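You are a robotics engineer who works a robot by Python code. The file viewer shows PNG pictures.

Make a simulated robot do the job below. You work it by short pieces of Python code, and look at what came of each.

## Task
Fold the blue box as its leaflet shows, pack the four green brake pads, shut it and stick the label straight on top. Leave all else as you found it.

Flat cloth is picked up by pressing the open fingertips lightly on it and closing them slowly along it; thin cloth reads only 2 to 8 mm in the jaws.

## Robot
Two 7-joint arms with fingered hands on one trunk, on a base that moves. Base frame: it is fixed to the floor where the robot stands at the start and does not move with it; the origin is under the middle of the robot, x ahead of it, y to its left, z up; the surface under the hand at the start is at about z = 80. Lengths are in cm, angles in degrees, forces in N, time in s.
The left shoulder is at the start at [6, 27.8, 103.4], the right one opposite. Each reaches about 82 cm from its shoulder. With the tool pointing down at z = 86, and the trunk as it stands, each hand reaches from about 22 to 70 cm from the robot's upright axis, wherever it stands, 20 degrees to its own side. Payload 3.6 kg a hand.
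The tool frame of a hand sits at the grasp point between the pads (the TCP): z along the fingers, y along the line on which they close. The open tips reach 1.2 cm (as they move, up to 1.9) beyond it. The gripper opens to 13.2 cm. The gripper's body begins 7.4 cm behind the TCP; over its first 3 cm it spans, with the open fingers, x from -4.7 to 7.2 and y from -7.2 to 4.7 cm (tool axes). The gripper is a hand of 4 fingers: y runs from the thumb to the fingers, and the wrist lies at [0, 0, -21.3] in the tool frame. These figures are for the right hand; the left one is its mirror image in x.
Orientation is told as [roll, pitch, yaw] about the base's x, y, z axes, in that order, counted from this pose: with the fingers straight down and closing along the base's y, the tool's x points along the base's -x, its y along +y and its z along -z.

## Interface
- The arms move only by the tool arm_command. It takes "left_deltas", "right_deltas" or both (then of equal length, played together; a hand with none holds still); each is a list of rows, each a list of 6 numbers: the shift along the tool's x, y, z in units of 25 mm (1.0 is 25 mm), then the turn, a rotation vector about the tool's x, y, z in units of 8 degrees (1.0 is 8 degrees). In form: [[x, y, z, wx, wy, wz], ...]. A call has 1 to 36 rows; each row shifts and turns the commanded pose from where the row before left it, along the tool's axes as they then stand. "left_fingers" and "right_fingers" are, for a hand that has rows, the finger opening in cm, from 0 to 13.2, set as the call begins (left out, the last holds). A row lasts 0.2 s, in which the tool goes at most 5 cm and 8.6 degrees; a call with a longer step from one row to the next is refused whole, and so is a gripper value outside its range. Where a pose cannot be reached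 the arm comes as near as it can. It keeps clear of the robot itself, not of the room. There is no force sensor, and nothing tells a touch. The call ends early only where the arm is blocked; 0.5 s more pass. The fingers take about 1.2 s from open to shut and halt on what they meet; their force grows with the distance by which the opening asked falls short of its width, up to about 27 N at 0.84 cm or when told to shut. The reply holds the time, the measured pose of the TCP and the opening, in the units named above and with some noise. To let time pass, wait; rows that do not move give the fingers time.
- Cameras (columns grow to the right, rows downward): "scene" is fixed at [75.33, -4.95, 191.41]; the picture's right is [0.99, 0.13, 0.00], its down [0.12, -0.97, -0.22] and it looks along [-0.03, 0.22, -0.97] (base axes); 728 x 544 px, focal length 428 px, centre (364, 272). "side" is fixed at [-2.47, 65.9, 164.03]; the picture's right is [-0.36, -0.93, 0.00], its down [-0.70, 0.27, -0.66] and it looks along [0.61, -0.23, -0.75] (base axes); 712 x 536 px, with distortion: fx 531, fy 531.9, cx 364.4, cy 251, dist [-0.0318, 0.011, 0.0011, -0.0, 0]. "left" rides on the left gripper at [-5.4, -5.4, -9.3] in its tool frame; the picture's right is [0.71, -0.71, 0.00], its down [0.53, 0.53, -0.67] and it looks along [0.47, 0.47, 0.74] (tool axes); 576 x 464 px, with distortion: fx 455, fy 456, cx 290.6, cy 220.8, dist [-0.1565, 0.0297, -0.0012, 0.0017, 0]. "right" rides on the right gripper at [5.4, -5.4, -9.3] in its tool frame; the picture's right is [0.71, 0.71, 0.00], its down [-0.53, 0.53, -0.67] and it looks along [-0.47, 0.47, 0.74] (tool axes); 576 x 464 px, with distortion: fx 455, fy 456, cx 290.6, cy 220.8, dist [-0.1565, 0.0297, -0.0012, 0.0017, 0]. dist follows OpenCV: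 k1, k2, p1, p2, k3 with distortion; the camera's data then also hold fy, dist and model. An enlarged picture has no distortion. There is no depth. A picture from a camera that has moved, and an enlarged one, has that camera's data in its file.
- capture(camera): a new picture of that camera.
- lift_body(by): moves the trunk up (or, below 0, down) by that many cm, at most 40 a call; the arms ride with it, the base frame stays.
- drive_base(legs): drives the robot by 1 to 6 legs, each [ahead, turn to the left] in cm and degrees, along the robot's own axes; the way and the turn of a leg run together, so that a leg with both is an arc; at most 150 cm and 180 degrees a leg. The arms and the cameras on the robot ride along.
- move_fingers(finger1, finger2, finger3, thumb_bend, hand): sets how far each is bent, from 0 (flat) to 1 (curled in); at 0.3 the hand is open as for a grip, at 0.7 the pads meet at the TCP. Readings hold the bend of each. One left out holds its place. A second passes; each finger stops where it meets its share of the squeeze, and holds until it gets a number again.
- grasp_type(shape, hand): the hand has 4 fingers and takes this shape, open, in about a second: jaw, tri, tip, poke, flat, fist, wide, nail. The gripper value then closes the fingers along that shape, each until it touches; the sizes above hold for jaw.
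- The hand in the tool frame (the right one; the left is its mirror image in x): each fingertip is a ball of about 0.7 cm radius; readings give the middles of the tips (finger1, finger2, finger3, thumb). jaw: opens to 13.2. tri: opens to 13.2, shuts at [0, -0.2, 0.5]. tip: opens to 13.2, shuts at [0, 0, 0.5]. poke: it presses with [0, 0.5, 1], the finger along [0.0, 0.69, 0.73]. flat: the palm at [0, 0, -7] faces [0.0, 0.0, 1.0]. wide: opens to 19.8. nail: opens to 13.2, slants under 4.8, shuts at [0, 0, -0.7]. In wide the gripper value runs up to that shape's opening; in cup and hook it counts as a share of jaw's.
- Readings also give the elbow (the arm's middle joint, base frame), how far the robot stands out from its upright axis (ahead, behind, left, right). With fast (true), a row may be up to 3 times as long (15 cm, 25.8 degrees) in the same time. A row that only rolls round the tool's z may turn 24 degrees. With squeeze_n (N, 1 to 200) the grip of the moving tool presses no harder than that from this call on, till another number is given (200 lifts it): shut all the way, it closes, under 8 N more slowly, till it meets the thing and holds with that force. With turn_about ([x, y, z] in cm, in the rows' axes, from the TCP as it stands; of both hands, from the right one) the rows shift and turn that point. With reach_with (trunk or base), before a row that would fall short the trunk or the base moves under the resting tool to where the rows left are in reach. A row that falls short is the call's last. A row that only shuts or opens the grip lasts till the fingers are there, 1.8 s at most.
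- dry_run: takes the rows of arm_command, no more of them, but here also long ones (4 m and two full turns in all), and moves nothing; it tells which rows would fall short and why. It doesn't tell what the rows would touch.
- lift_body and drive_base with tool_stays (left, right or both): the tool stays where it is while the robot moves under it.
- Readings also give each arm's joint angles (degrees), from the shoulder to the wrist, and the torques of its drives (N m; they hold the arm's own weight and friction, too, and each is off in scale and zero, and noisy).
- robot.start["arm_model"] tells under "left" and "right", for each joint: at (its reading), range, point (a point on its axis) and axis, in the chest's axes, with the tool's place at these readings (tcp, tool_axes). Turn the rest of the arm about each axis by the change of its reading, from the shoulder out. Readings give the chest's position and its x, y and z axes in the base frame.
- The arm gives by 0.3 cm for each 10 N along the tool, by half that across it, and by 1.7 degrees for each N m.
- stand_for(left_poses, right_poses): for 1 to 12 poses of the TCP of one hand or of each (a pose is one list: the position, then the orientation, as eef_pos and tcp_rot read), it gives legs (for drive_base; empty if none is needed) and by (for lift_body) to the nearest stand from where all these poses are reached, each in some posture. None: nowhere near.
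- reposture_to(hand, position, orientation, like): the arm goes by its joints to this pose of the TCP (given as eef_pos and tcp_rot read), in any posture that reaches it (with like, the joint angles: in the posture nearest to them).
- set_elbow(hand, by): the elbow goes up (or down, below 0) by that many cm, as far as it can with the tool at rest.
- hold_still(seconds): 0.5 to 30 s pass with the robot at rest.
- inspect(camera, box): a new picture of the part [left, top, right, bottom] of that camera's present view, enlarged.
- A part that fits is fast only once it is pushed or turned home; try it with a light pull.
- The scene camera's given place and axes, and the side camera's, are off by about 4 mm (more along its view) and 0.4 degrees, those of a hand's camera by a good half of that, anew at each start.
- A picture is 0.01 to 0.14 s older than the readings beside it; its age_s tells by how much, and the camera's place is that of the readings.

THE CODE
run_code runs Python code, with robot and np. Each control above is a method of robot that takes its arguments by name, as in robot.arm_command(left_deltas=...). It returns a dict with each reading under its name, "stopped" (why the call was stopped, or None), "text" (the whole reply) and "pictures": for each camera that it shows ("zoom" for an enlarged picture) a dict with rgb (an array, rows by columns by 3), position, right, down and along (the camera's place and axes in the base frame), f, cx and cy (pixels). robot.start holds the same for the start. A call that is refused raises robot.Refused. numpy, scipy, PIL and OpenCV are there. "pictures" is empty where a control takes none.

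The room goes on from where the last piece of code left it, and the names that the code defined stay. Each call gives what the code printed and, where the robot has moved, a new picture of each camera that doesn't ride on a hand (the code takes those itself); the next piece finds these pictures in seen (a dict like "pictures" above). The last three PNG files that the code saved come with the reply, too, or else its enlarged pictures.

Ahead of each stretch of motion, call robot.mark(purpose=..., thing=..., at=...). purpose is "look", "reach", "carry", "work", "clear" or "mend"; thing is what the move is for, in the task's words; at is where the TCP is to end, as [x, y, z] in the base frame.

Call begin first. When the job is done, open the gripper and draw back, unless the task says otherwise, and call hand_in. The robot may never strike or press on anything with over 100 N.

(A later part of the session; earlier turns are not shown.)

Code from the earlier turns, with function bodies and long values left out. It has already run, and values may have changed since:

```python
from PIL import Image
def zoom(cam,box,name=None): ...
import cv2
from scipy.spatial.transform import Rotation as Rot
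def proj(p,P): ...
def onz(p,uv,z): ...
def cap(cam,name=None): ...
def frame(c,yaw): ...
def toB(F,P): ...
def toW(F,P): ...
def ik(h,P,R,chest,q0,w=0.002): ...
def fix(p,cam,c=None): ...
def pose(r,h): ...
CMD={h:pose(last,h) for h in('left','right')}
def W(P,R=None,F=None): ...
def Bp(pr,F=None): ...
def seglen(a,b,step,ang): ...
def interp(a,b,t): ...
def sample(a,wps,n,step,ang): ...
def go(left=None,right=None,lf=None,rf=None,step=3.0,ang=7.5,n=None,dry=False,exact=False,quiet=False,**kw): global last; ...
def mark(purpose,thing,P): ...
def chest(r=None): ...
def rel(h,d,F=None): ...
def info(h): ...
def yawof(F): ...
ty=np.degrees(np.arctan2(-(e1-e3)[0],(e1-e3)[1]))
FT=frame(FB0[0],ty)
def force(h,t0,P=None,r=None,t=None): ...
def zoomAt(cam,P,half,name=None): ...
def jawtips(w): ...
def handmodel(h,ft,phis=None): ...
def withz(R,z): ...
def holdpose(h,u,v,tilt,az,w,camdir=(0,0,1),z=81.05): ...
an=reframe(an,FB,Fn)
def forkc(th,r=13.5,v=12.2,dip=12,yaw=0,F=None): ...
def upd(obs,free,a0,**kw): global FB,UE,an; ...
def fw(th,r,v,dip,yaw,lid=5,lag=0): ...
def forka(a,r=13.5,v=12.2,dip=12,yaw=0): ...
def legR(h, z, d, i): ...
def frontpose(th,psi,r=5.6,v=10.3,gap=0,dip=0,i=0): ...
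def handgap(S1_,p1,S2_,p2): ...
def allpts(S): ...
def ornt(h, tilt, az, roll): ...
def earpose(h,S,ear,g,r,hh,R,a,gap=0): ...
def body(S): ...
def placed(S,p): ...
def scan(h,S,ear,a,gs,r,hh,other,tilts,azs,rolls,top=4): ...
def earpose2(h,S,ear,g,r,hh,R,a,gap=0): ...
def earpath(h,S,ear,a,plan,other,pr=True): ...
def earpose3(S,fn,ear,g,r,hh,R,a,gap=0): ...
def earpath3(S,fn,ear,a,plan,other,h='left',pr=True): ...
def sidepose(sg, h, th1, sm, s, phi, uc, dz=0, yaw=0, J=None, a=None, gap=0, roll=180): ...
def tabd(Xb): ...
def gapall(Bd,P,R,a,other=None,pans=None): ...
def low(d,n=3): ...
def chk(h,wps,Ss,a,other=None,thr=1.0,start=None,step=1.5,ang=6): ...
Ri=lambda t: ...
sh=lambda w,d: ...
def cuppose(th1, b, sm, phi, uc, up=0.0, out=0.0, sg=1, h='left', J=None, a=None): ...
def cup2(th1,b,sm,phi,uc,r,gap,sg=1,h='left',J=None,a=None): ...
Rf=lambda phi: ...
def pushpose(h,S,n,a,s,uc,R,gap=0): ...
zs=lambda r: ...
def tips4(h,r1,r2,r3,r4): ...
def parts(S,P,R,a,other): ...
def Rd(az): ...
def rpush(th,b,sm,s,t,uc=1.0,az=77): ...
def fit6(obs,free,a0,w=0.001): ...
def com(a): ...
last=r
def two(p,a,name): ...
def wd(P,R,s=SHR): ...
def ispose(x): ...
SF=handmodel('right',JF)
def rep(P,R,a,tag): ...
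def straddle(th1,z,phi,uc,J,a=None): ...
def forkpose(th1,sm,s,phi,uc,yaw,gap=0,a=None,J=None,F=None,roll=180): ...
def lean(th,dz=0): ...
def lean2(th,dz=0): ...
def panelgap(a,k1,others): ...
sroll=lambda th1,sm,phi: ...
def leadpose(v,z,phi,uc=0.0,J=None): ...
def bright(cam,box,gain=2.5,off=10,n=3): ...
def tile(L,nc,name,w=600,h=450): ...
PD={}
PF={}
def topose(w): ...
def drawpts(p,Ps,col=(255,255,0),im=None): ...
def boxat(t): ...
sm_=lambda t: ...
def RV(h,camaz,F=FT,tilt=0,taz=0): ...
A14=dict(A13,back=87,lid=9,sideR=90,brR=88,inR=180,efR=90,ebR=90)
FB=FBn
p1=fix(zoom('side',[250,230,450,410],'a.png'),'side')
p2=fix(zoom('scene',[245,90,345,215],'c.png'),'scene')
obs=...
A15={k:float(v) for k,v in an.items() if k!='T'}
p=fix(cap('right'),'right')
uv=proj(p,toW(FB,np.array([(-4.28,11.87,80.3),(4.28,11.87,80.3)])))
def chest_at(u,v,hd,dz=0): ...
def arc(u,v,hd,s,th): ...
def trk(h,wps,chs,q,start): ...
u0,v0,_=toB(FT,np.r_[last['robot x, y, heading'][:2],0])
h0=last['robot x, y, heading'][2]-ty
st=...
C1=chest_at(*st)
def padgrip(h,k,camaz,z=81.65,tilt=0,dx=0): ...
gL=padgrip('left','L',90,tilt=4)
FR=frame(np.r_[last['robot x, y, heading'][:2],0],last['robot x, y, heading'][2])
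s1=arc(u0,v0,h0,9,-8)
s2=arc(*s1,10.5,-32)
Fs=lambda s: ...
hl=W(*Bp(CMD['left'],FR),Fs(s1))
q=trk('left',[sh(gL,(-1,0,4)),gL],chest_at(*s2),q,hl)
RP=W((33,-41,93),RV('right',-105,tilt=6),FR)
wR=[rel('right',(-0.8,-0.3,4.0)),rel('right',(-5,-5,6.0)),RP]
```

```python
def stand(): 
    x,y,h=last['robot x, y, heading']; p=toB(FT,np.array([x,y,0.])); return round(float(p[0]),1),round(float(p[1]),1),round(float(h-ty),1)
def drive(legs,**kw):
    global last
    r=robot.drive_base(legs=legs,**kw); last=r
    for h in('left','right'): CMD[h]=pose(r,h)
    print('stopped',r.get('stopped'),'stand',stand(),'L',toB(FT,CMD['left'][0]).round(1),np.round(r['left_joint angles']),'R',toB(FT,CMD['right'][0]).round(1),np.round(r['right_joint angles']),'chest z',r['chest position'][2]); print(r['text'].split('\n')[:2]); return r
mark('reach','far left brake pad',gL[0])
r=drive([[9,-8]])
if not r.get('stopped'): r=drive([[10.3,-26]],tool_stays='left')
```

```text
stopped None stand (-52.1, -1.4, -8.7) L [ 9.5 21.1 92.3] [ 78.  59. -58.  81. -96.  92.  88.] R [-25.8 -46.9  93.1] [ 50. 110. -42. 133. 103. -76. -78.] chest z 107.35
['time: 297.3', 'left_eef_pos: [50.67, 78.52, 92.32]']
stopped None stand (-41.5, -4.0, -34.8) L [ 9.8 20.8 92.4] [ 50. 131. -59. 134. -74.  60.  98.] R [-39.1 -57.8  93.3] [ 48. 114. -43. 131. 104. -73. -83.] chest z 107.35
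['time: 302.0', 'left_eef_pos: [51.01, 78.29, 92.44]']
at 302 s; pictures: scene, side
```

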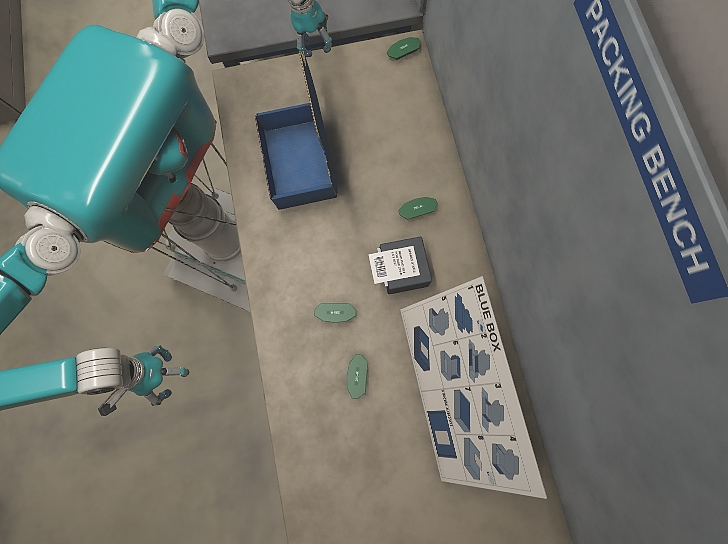

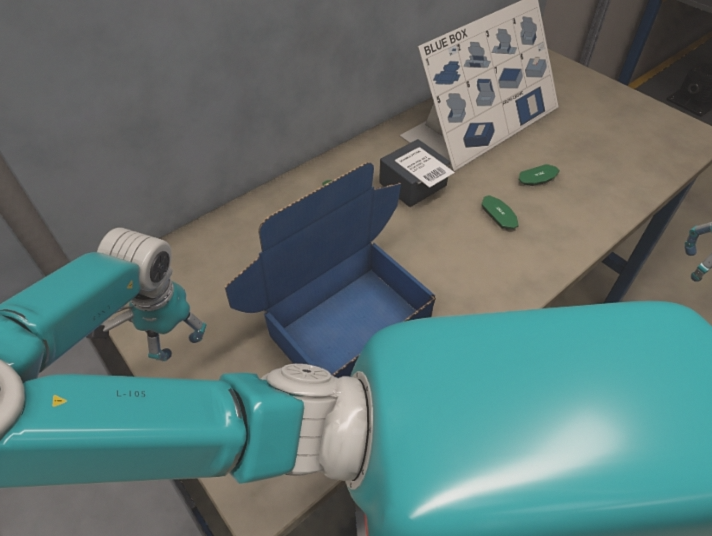

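```python
gL=padgrip('left','L',90,z=81.45,tilt=2); pre=W((-0.6,0,85.5),RV('left',90,tilt=3),PF['L'])
wL=[W((24,22.5,90),RV('left',98,tilt=6),FT),pre]
trk('left',wL+[gL],chest(),np.array(last['left_joint angles']),CMD['left']); r=go(left=wL+[gL],dry=True)
if 'every row' in r['text']:
    go(left=wL,lf=10.6,step=3.5); 
    print(toB(PF['L'],pose(last,'left')[0]))
    p=fix(cap('left'),'left'); im=drawpts(p,[toW(FT,x) for x in PD['L'].values()]); Image.fromarray(cv2.resize(im,None,fx=1.5,fy=1.5)).save('a.png')
```

```text
left [24.  22.5 90. ] q [ 51. 107. -57.  99. -78.  73.  95.] err 0.0 sh [-21.  17. 108.] elbow [ -1.  39. 117.] wrist [ 22.  23. 111.] d 43.6
left [34.5 22.7 85.5] q [ 59.  83. -60.  59. -85.  82.  85.] err 0.0 sh [-21.  16. 108.] elbow [  6.  32. 109.] wrist [ 33.  22. 107.] d 55.0
left [35.1 22.8 81.4] q [ 57.  79. -61.  53. -85.  79.  82.] err 0.0 sh [-21.  16. 108.] elbow [  7.  30. 107.] wrist [ 34.  23. 103.] d 56.2
11 rows; every row is in reach
left fingertips at the last pose, as now bent (base frame): [[71.3, 89.2, 80.6], [73.8, 85.4, 80.5], [77.6, 88.0, 80.8], [75.0, 91.7, 80.7]]
left B [36.38 28.79 85.28] err [ 0.1  -0.14 -0.22] ang 0.4 w 10.62 q [57, 83, -56, 60, -87, 83, 84]
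right B [-37.55 -51.29  93.04] err [ 0.01  0.09 -0.22] ang 0.1 w 6.11 q [48, 114, -43, 131, 104, -73, -83]
[-0.54 -0.16 85.28]
at 304 s; pictures: scene, side, a.png
```

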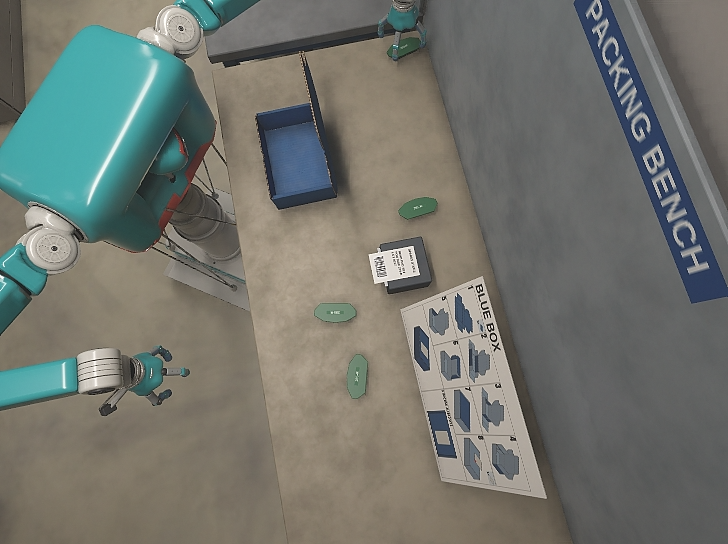

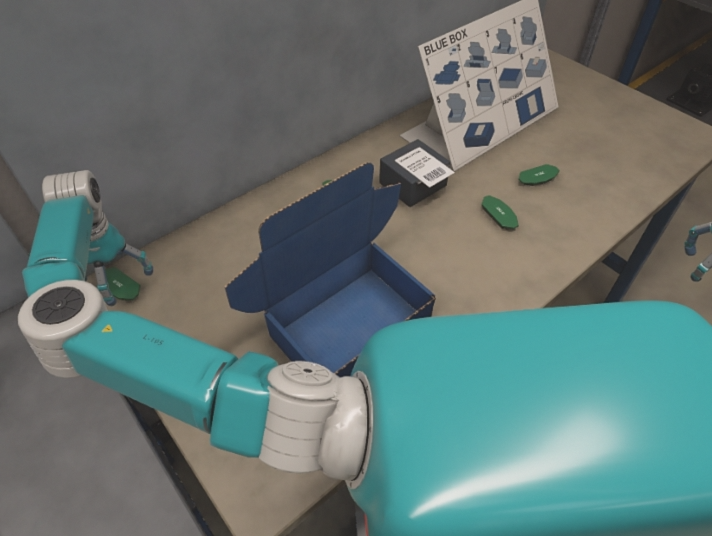

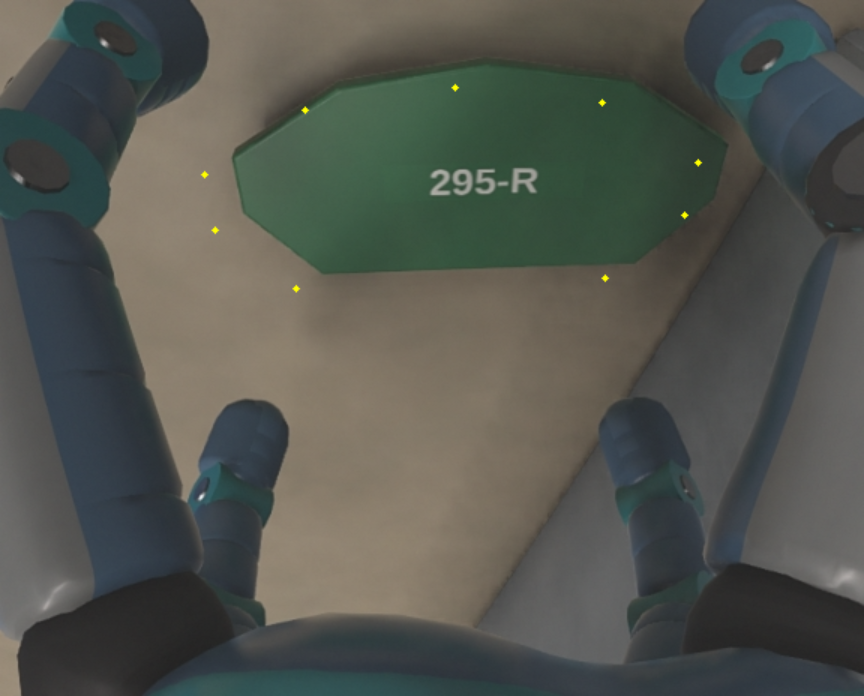

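```python
cor={'A':(322,271),'B':(636,262),'C':(713,200),'D':(726,146),'E':(635,85),'F':(487,64),'G':(333,91),'H':(235,156),'I':(244,212)}
for n,q in cor.items(): print(n,toB(PF['L'],onz(p,np.array(q)/1.5,81.69)).round(2)[:2],toB(PF['L'],toW(FT,PD['L'][n])).round(2)[:2])
def tipsW(h): P,R=pose(last,h); return np.array(last[h+'_fingertips'])@R.T+P
a=zoomAt('scene',toW(FT,(35,23,84)),36); b=zoomAt('side',toW(FT,(35,23,84)),44)
ia=drawpts(a,tipsW('left')); ia=drawpts(a,[toW(FT,x) for x in PD['L'].values()],(255,0,0),ia); ib=drawpts(b,tipsW('left')); ib=drawpts(b,[toW(FT,x) for x in PD['L'].values()],(255,0,0),ib)
Image.fromarray(ia).save('a.png'); Image.fromarray(ib).save('b.png')
print(proj(p,tipsW('left'))*1.5)
```

```text
A [-3.07 -1.91] [-3.74 -2.42]
B [ 4.41 -1.94] [ 3.74 -2.42]
C [ 5.93 -0.24] [ 5.36 -0.67]
D [5.88 1.12] [5.33 0.7 ]
E [3.6  2.46] [2.99 2.07]
F [0.61 2.9 ] [0.   2.42]
G [-2.39  2.44] [-2.98  2.06]
H [-4.56  1.14] [-5.31  0.69]
I [-4.61 -0.22] [-5.34 -0.67]
[[162.88  64.54]
 [254.58 435.35]
 [620.45 437.7 ]
 [711.76  72.32]]
at 304 s; pictures: a.png, b.png
```

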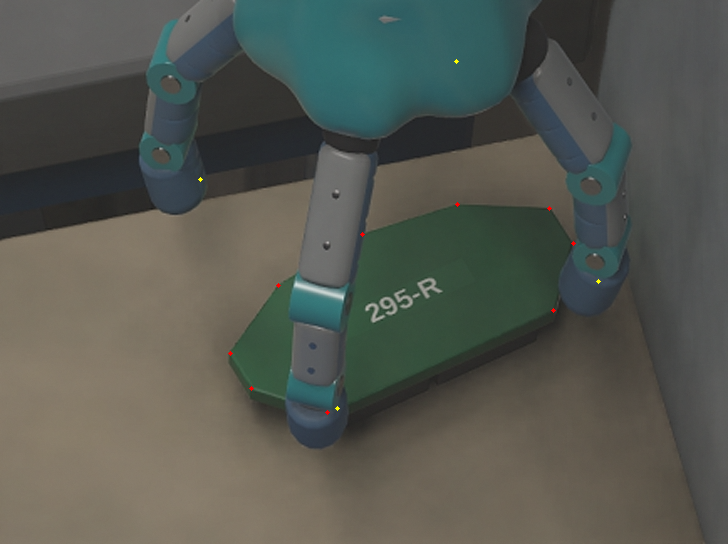

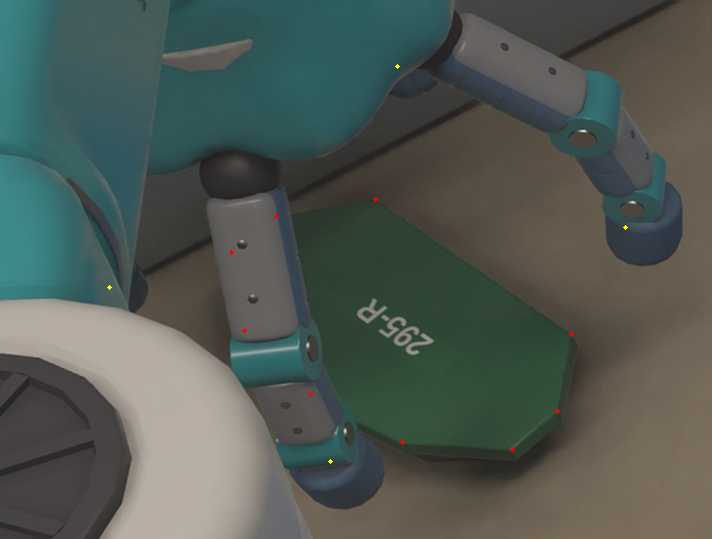

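```python
PFL=frame(toW(PF['L'],(0.58,0.42,0)),yawof(PF['L']))
gL=W((-0.05,0.0,81.85),RV('left',90,tilt=1.5),PFL)
mark('reach','far left brake pad',gL[0])
go(left=[sh(gL,(0,0,1.6)),gL],lf=9.8,step=1.3,quiet=True); print(toB(PFL,pose(last,'left')[0]),toB(PFL,tipsW('left')).round(2))
tq0=np.array(last['left_joint torques'])
r=robot.arm_command(left_deltas=[[0]*6],left_fingers=0); last=r
print(r['left_gripper_width'],toB(PFL,pose(last,'left')[0]),toB(PFL,tipsW('left')).round(2),r['text'].split('\n')[0])
p=fix(cap('left','a.png'),'left')
```

```text
[ 0.   -0.07 81.76] [[-3.8   3.8  81.14]
 [-3.86 -3.94 81.15]
 [ 3.9  -4.02 81.31]
 [ 3.88  3.76 81.31]]
6.21 [ 0.03 -0.16 81.6 ] [[-2.49  2.35 81.01]
 [-2.85 -2.95 81.02]
 [ 2.77 -3.   81.2 ]
 [ 2.59  2.39 81.21]] time: 308.3
at 308 s; pictures: scene, side, a.png
```

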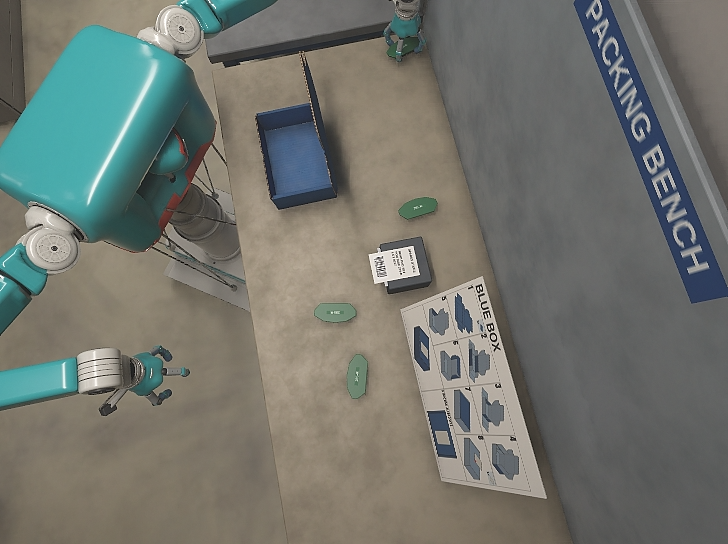

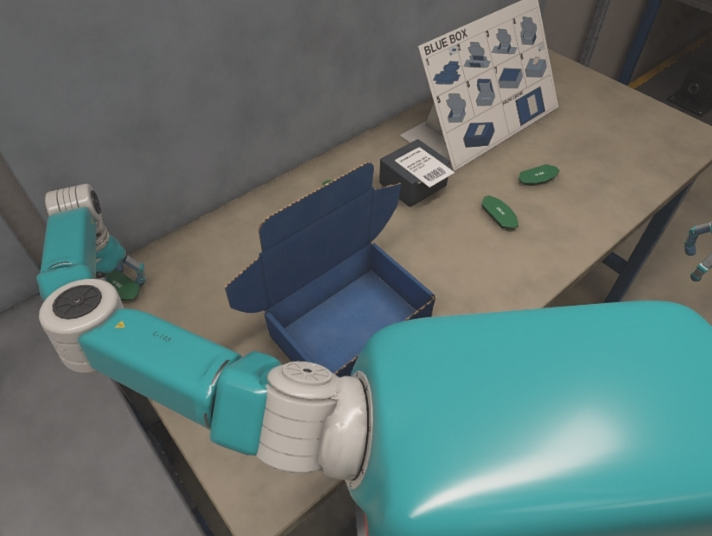

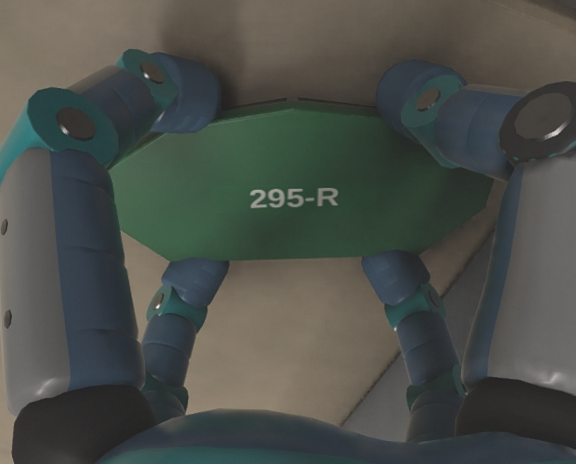

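```python
PADL_in=Bp(pose(last,'left'),PFL)
hv=W((6.5,23.5,91.5),RV('left',92),FT)
wL=[sh(gL,(-0.2,0,2.0)),W((29,23.3,88),RV('left',102,tilt=2),FT),hv]
mark('carry','first brake pad',toW(FB,(0.5,4.5,82)))
go(left=wL[:1],step=1.0,quiet=True); print('w',last['left_gripper_width'],'F',force('left',tq0))
go(left=wL[1:],step=4.0); print(last['left_fingertips'])
p=fix(cap('left','a.png'),'left')
q=np.array(last['left_joint angles'])
for hd in (-20,-5,15): q=trk('left',[CMD['left']],chest_at(-38.6-3.5*np.cos(np.radians(hd)),-6-3.5*np.sin(np.radians(hd)),hd),q,CMD['left'])
FR=frame(np.r_[last['robot x, y, heading'][:2],0],last['robot x, y, heading'][2])
for hd in (-20,-5,15): print(toB(FT,toW(Fs((-38.6-3.5*np.cos(np.radians(hd)),-6-3.5*np.sin(np.radians(hd)),hd)),toB(FR,CMD['right'][0]))))
```

```text
w 6.21 F [ 0.04 -0.29  2.32]
left B [ 8.46 29.47 91.25] err [ 0.21 -0.31 -0.25] ang 0.3 w 6.24 q [47, 134, -62, 134, -67, 61, 96]
right B [-37.52 -51.27  93.04] err [ 0.04  0.11 -0.22] ang 0.1 w 6.11 q [48, 114, -43, 131, 104, -73, -83]
[[-3.56, 0.01, 0.53], [-0.07, 4.02, 0.5], [3.94, 0.08, 0.46], [0.01, -3.6, 0.46]]
left [ 6.5 23.5 91.5] q [ 61. 102. -56. 122. -78.  82. 104.] err 0.0 sh [-27.  20. 108.] elbow [-12.  46. 116.] wrist [  7.  24. 113.] d 34.3
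left [ 6.5 23.5 91.5] q [ 75.  74. -61. 106. -85.  93. 100.] err 0.0 sh [-34.  22. 109.] elbow [-13.  45. 111.] wrist [  7.  24. 113.] d 41.0
left [ 6.5 23.5 91.5] q [ 88.  42. -67.  77. -89.  95.  85.] err 0.0 sh [-44.  22. 109.] elbow [-18.  39. 110.] wrist [  7.  24. 113.] d 50.6
[-25.88 -56.22  93.26]
[-13.32 -51.22  93.26]
[  0.63 -39.84  93.26]
at 311 s; pictures: scene, side, a.png
```

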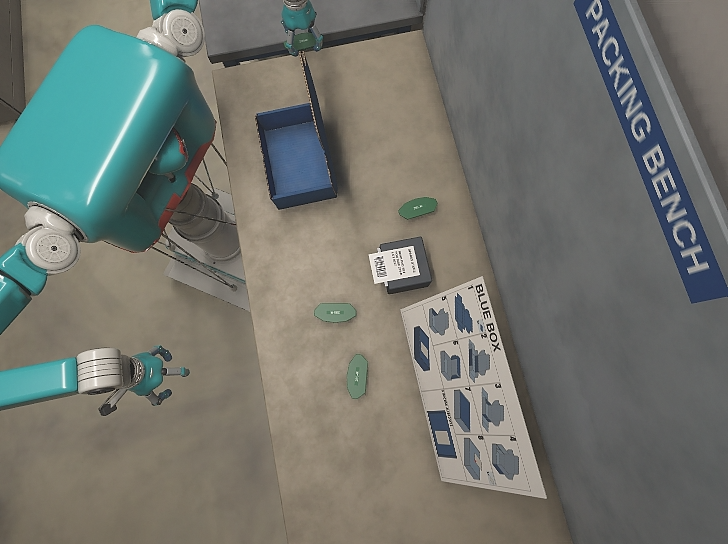

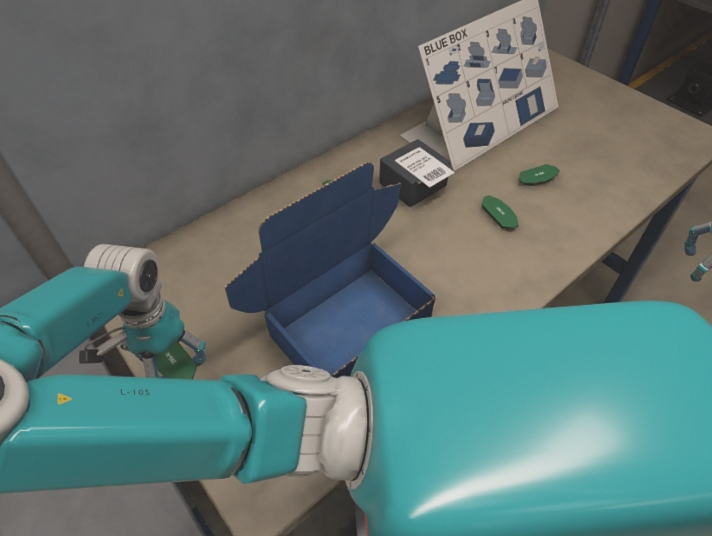

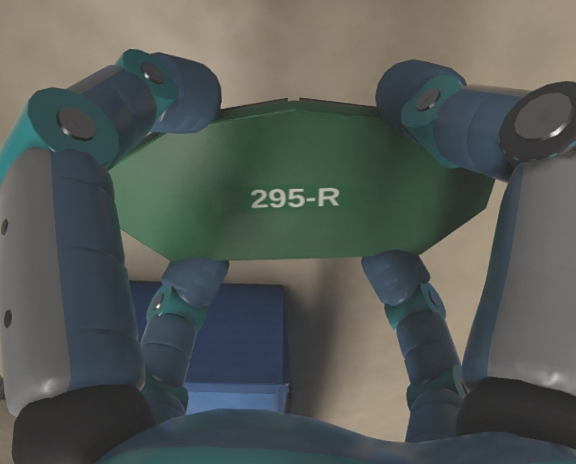

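```python
mark('carry','first brake pad',toW(FB,(0.5,4.5,82)))
r=drive([[0,50]],tool_stays='left')
a=zoomAt('scene',pose(last,'right')[0],40); b=zoomAt('side',pose(last,'right')[0],44)
Image.fromarray(np.hstack([drawpts(a,tipsW('right'))[:539],drawpts(b,tipsW('right'))])).save('a.png')
a=zoomAt('scene',pose(last,'left')[0]+(0,-3,0),32); b=zoomAt('side',pose(last,'left')[0],54)
Image.fromarray(np.hstack([drawpts(a,tipsW('left'))[:530],drawpts(b,tipsW('left'))[:530]])).save('b.png')
p=fix(cap('left'),'left'); two(p,A15,'c.png')
```

```text
stopped None stand (-40.8, -7.9, 14.3) L [ 6.8 22.6 91.1] [ 81.  42. -57.  82. -96. 101.  87.] R [  0.6 -37.4  93. ] [ 51. 105. -40. 135. 101. -80. -72.] chest z 107.3
['time: 319.5', 'left_eef_pos: [47.64, 78.97, 91.13]']
at 320 s; pictures: scene, side, a.png, b.png, c.png
```

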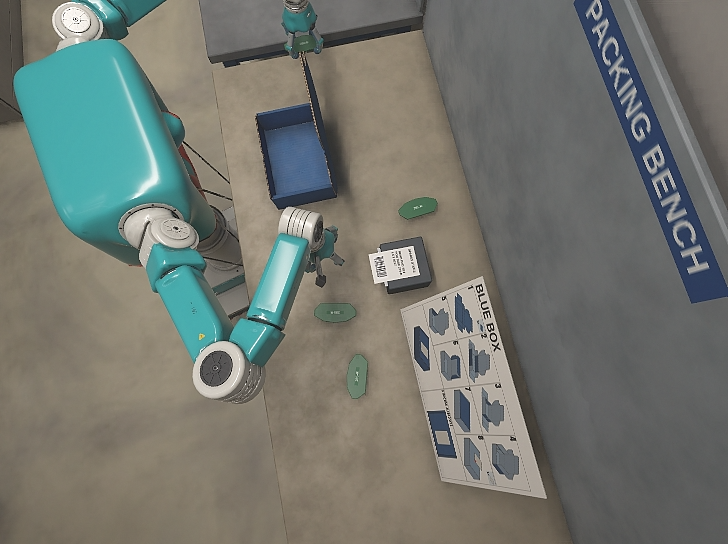

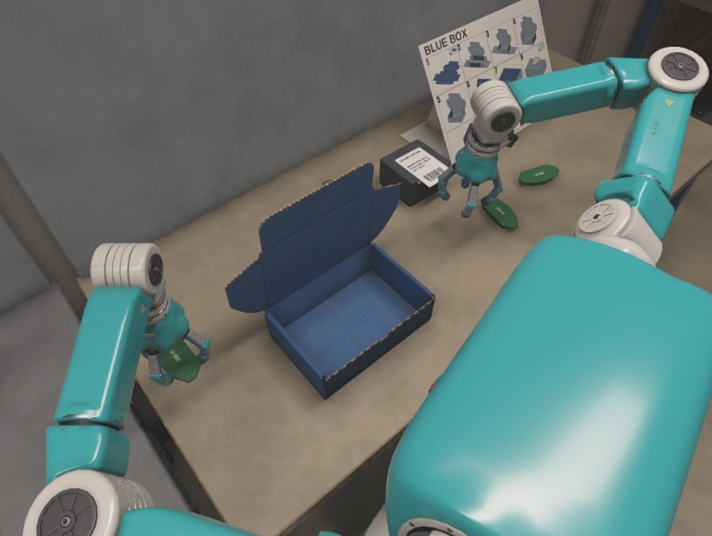

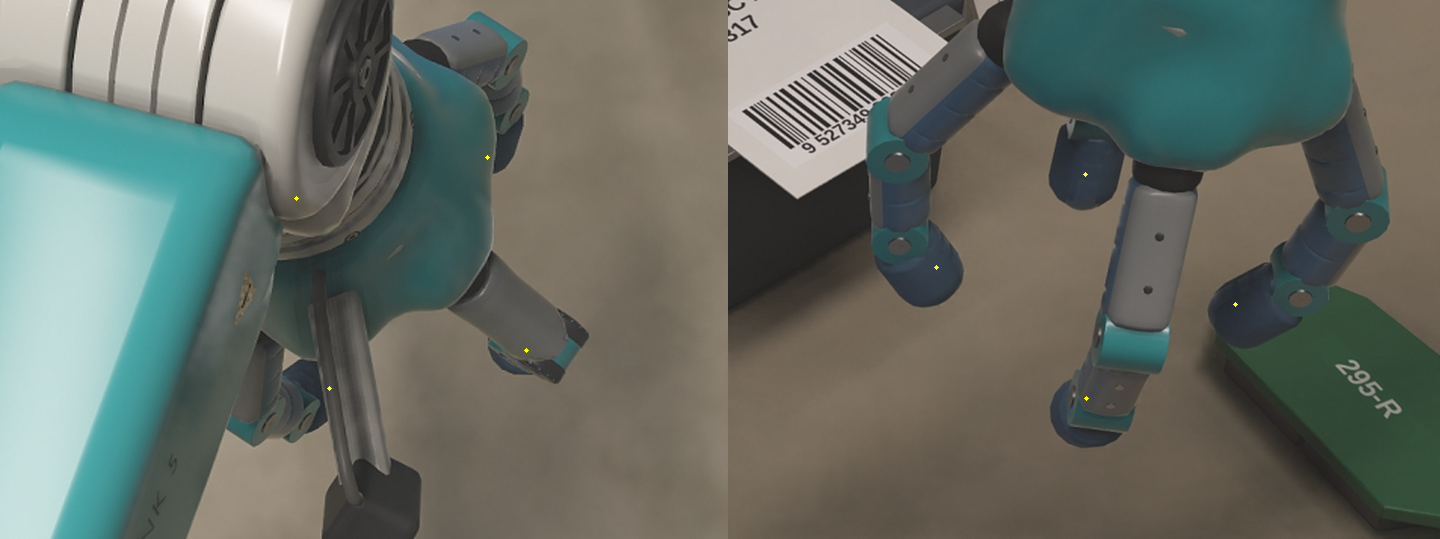

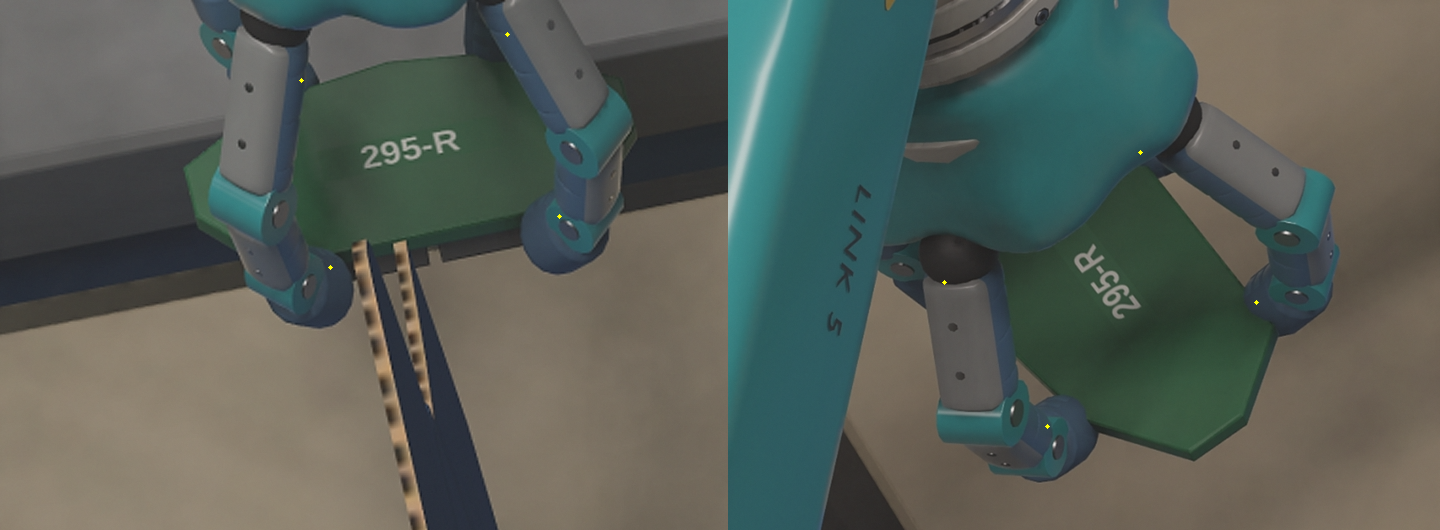

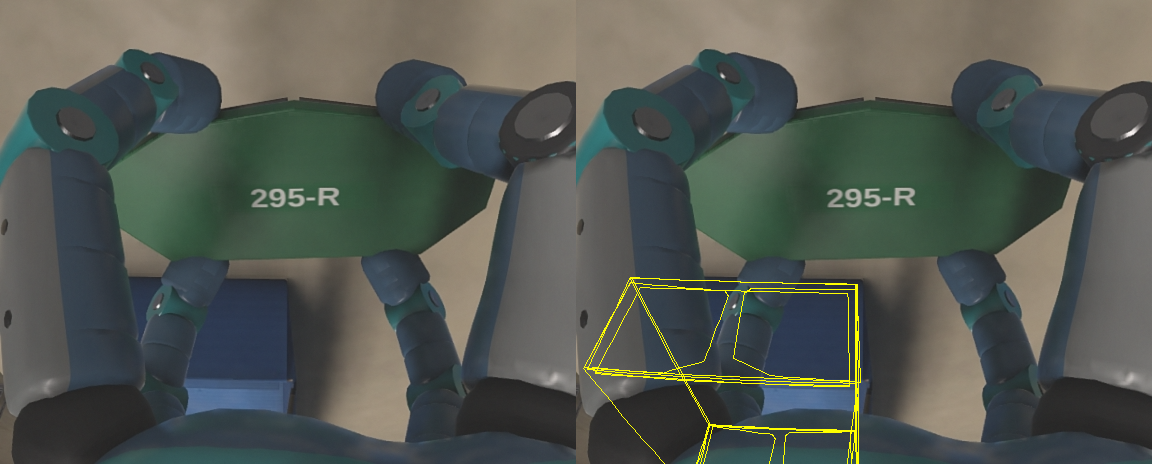

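```python
RLp=RV('left',90); RRp=RV('right',-90)
SG=handmodel('left',jawtips(6.3)*[-1,1,1]); SGR=handmodel('right',jawtips(6.3)); SOR=handmodel('right',jawtips(9.8)); SOL=handmodel('left',jawtips(8.6)*[-1,1,1])
wL=[W((1.0,23,92),RLp),W((0.2,10,91.8),RLp),W((0.6,5.2,89),RLp),W((0.9,4.7,84),RLp),W((0.9,4.7,81.8),RLp)]
chk('left',wL,[SG],A15,None,thr=1.0)
preM=W((-0.3,0,85.5),RV('right',-90,tilt=3),PF['M']); gM=W((0,0,81.8),RV('right',-90,tilt=2),PF['M'])
wR=[W((13,-32.5,92.5),RV('right',-88,tilt=6),FT),W((23,-28,89.5),RV('right',-86,tilt=4),FT),preM]
chk('right',wR+[gM],[SOR],A15,None,thr=1.0)
trk('left',wL,chest(),np.array(last['left_joint angles']),CMD['left']); trk('right',wR+[gM],chest(),np.array(last['right_joint angles']),CMD['right'])
r=go(left=wL,right=wR+[gM],dry=True)
```

```text
15 / 24 [ 0.27  9.15 91.3 ] [(0.92, 'tuck'), (1.97, 'lid')]
  16 / 24 [ 0.38  7.87 90.56] [(0.59, 'tuck'), (1.91, 'brL')]
  17 / 24 [ 0.48  6.6  89.82] [(0.35, 'tuck'), (1.87, 'lid')]
  18 / 24 [ 0.59  5.33 89.08] [(0.18, 'tuck'), (1.82, 'lid')]
  19 / 24 [ 0.68  5.07 87.68] [(0.17, 'tuck'), (1.84, 'lid')]
  20 / 24 [ 0.77  4.92 86.22] [(0.19, 'tuck'), (1.74, 'lid')]
  21 / 24 [ 0.86  4.77 84.75] [(0.22, 'tuck'), (0.98, 'lid')]
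  22 / 24 [ 0.9   4.7  83.28] [(0.29, 'tuck'), (0.51, 'lid')]
  23 / 24 [ 0.9  4.7 81.8] [(0.32, 'base'), (0.4, 'lid')]
left worst (0.17, 'tuck')
  22 / 23 [ 28.76 -20.55  81.8 ] [(0.44, 'table'), (15.1, 'wingR')]
right worst (0.44, 'table')
left [-0.7 16.7 92. ] q [ 79.  44. -56. 103. -92. 103. 105.] err 0.0 sh [-42.  20. 109.] elbow [-18.  39. 107.] wrist [ -1.  17. 113.] d 42.0
left [-1.5  3.7 91.8] q [ 86.  25. -60.  97. -94. 103. 118.] err 0.0 sh [-42.  20. 109.] elbow [-12.  30. 107.] wrist [ -2.   4. 113.] d 44.2
left [-1.1 -1.1 89. ] q [ 86.  17. -63.  91. -97. 100. 120.] err 0.0 sh [-42.  20. 109.] elbow [-12.  26. 106.] wrist [ -1.  -1. 110.] d 46.4
left [-0.8 -1.6 84. ] q [  83.   15.  -67.   89. -101.   96.  118.] err 0.0 sh [-42.  20. 109.] elbow [-12.  25. 103.] wrist [ -1.  -2. 105.] d 47.0
left [-0.8 -1.6 81.8] q [  81.   15.  -69.   88. -103.   94.  118.] err 0.0 sh [-42.  20. 109.] elbow [-12.  25. 102.] wrist [ -1.  -2. 103.] d 47.3
right [ 13.  -32.5  92.5] q [ 64.  77. -48. 108.  89. -95. -79.] err 0.0 sh [-29. -34. 108.] elbow [ -6. -55. 109.] wrist [ 11. -33. 114.] d 40.1
right [ 23.  -28.   89.5] q [ 73.  58. -55.  77.  82. -95. -93.] err 0.0 sh [-29. -34. 109.] elbow [ -0. -47. 107.] wrist [ 22. -28. 111.] d 50.7
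right [ 26.8 -26.8  85.5] q [  74.   49.  -57.   60.   79.  -91. -103.] err 0.0 sh [-29. -34. 109.] elbow [  1. -42. 106.] wrist [ 26. -27. 107.] d 55.0
right [ 27.1 -26.8  81.8] q [  72.   46.  -58.   55.   78.  -88. -105.] err 0.0 sh [-29. -34. 109.] elbow [  1. -41. 104.] wrist [ 26. -27. 103.] d 55.9
12 rows; every row is in reach
left fingertips at the last pose, as now bent (base frame): [[45.2, 55.0, 81.3], [46.6, 49.9, 81.3], [51.9, 51.8, 81.4], [49.9, 56.7, 81.4]]
right fingertips at the last pose, as now bent (base frame): [[81.9, 35.7, 81.2], [79.7, 40.4, 81.2], [84.5, 42.6, 81.4], [86.7, 37.9, 81.4]]
at 320 s; pictures: scene, side
```

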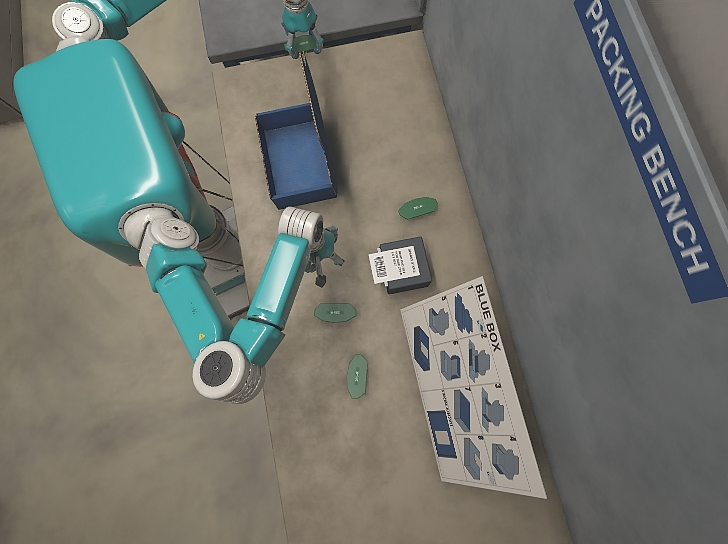

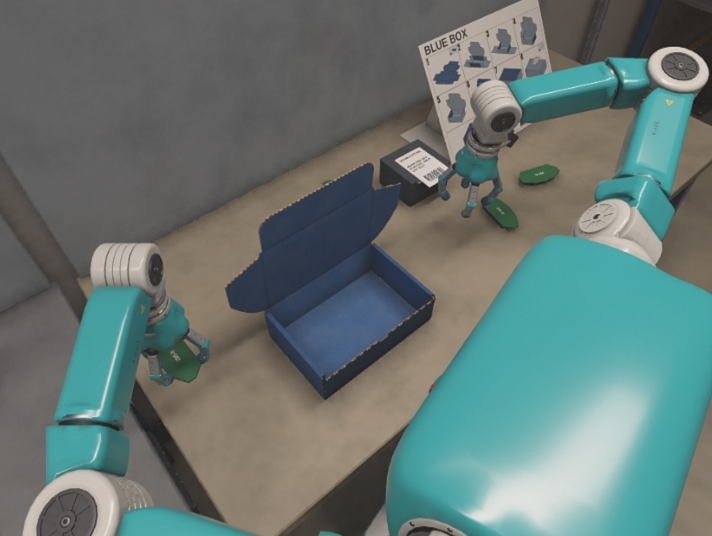

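```python
mark('carry','first brake pad into the box',wL[-1][0])
sL=list(sample(CMD['left'],wL[:4],11,3.5,7.5))+list(sample(wL[3],wL[4:],3,1,7.5)); sR=sample(CMD['right'],wR,len(sL),3.5,7.5)
go(left=sL,right=sR,exact=True,rf=9.8); info('left')
p=fix(cap('right'),'right'); im=drawpts(p,[toW(FT,x) for x in PD['M'].values()]); Image.fromarray(cv2.resize(im,None,fx=1.5,fy=1.5)).save('a.png'); pR=p
p=fix(cap('left'),'left'); two(p,A15,'b.png')
```

```text
left B [ 0.7   4.75 81.93] err [-0.2   0.05  0.13] ang 0.2 w 6.21 q [86, 16, -74, 89, -98, 89, 120]
right B [ 28.43 -20.45  85.52] err [-0.03  0.12  0.02] ang 0.4 w 9.77 q [74, 49, -56, 61, 78, -92, -102]
left tips [[-1.83, 7.23, 81.5], [-2.2, 1.96, 81.42], [3.39, 1.97, 81.51], [3.26, 7.28, 81.48]] tool [[-3.54, 0.04, 0.42], [-0.07, 4.02, 0.5], [3.87, 0.05, 0.43], [0.01, -3.6, 0.46]] tq [12.08, 4.28, 8.11, 1.26, 0.19, 0.06, 0.02]
at 323 s; pictures: scene, side, a.png, b.png
```

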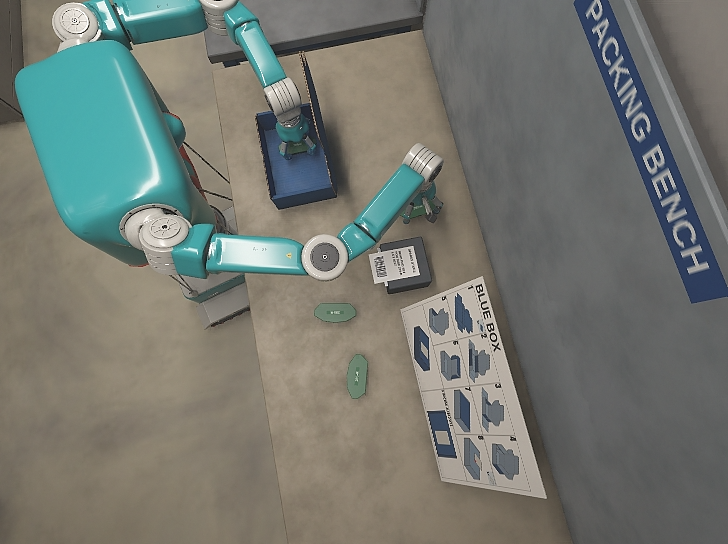

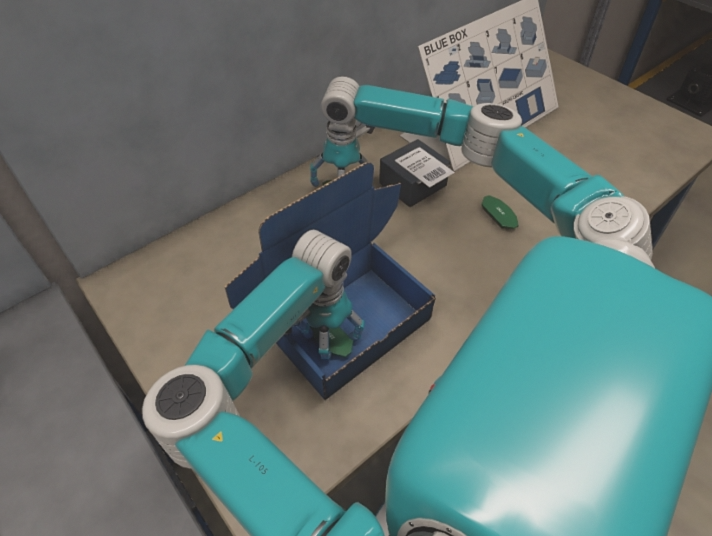

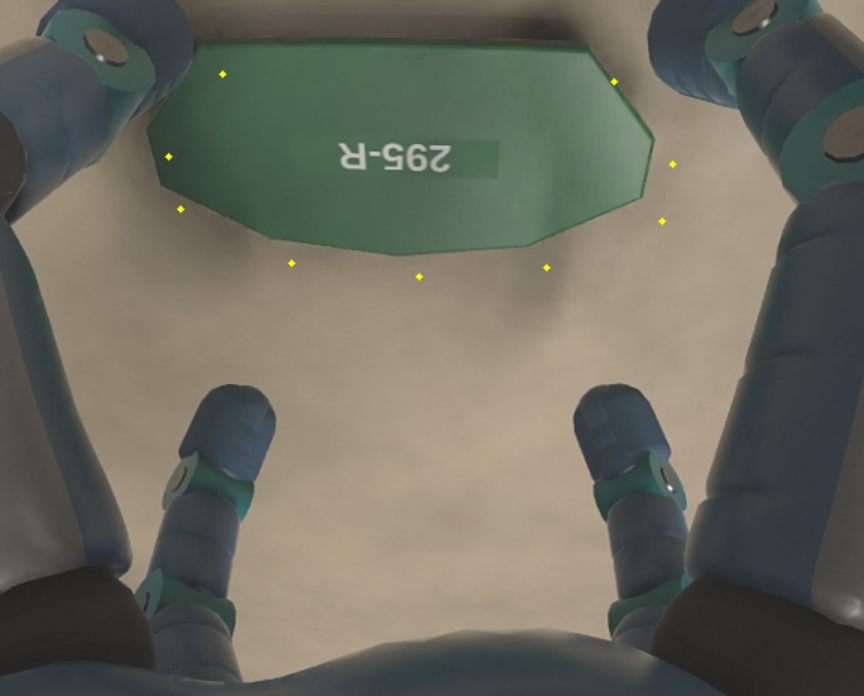

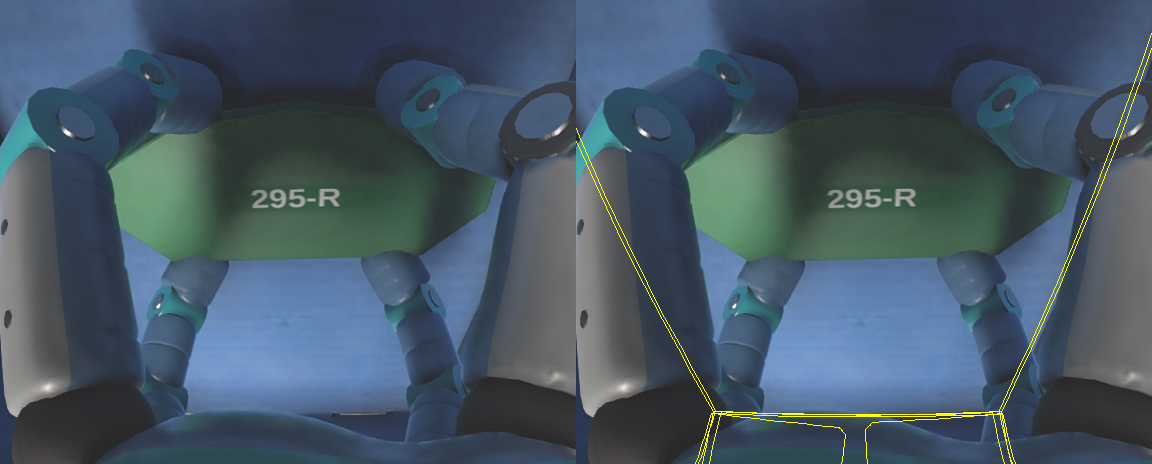

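```python
PFM=frame(toW(PF['M'],(0.4,-0.3,0)),yawof(PF['M'])); gM=W((0,-0.1,81.7),RV('right',-90,tilt=1.5),PFM)
c=CMD['left']; sL=[sh(c,(0,0,-0.15))]*3+[sh(c,(-0.1,0,0.8))]
sR=sample(CMD['right'],[sh(gM,(0,0,1.5)),gM],4,1.3,7.5)
mark('reach','second brake pad',gM[0])
go(left=sL,right=sR,exact=True,lf=8.6,quiet=True); print(toB(PFM,pose(last,'right')[0]),toB(PFM,tipsW('right')).round(2))
Lwait=W((-5,21,95),RV('left',95,tilt=8))
sL=sample(CMD['left'],[W((0.3,4.8,87),RLp),W((-0.8,7,91.5),RLp),Lwait],9,3.5,7.5)
go(left=sL,right=[CMD['right']]*9,exact=True,rf=0); print(last['right_gripper_width'],toB(PFM,pose(last,'right')[0]),toB(PFM,tipsW('right')).round(2))
p=cap('right','a.png'); p2=fix(zoom('scene',[245,90,345,215]),'scene'); two(p2,A15,'b.png')
```

```text
[-0.2  -0.21 81.68] [[-4.05 -4.16 81.09]
 [-4.1   3.62 80.99]
 [ 3.78  3.72 81.35]
 [ 3.65 -4.17 81.25]]
left B [-4.98 21.14 94.94] err [ 0.02  0.14 -0.06] ang 0.2 w 8.8 q [86, 52, -58, 123, -88, 97, 125]
right B [ 29.01 -21.01  81.55] err [-0.18 -0.1  -0.15] ang 0.4 w 6.3 q [72, 46, -57, 53, 77, -89, -107]
6.3 [-0.19 -0.18 81.55] [[-2.75 -2.72 81.02]
 [-2.9   2.53 80.98]
 [ 2.53  2.55 81.08]
 [ 2.5  -2.79 81.27]]
at 328 s; pictures: scene, side, a.png, b.png
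```

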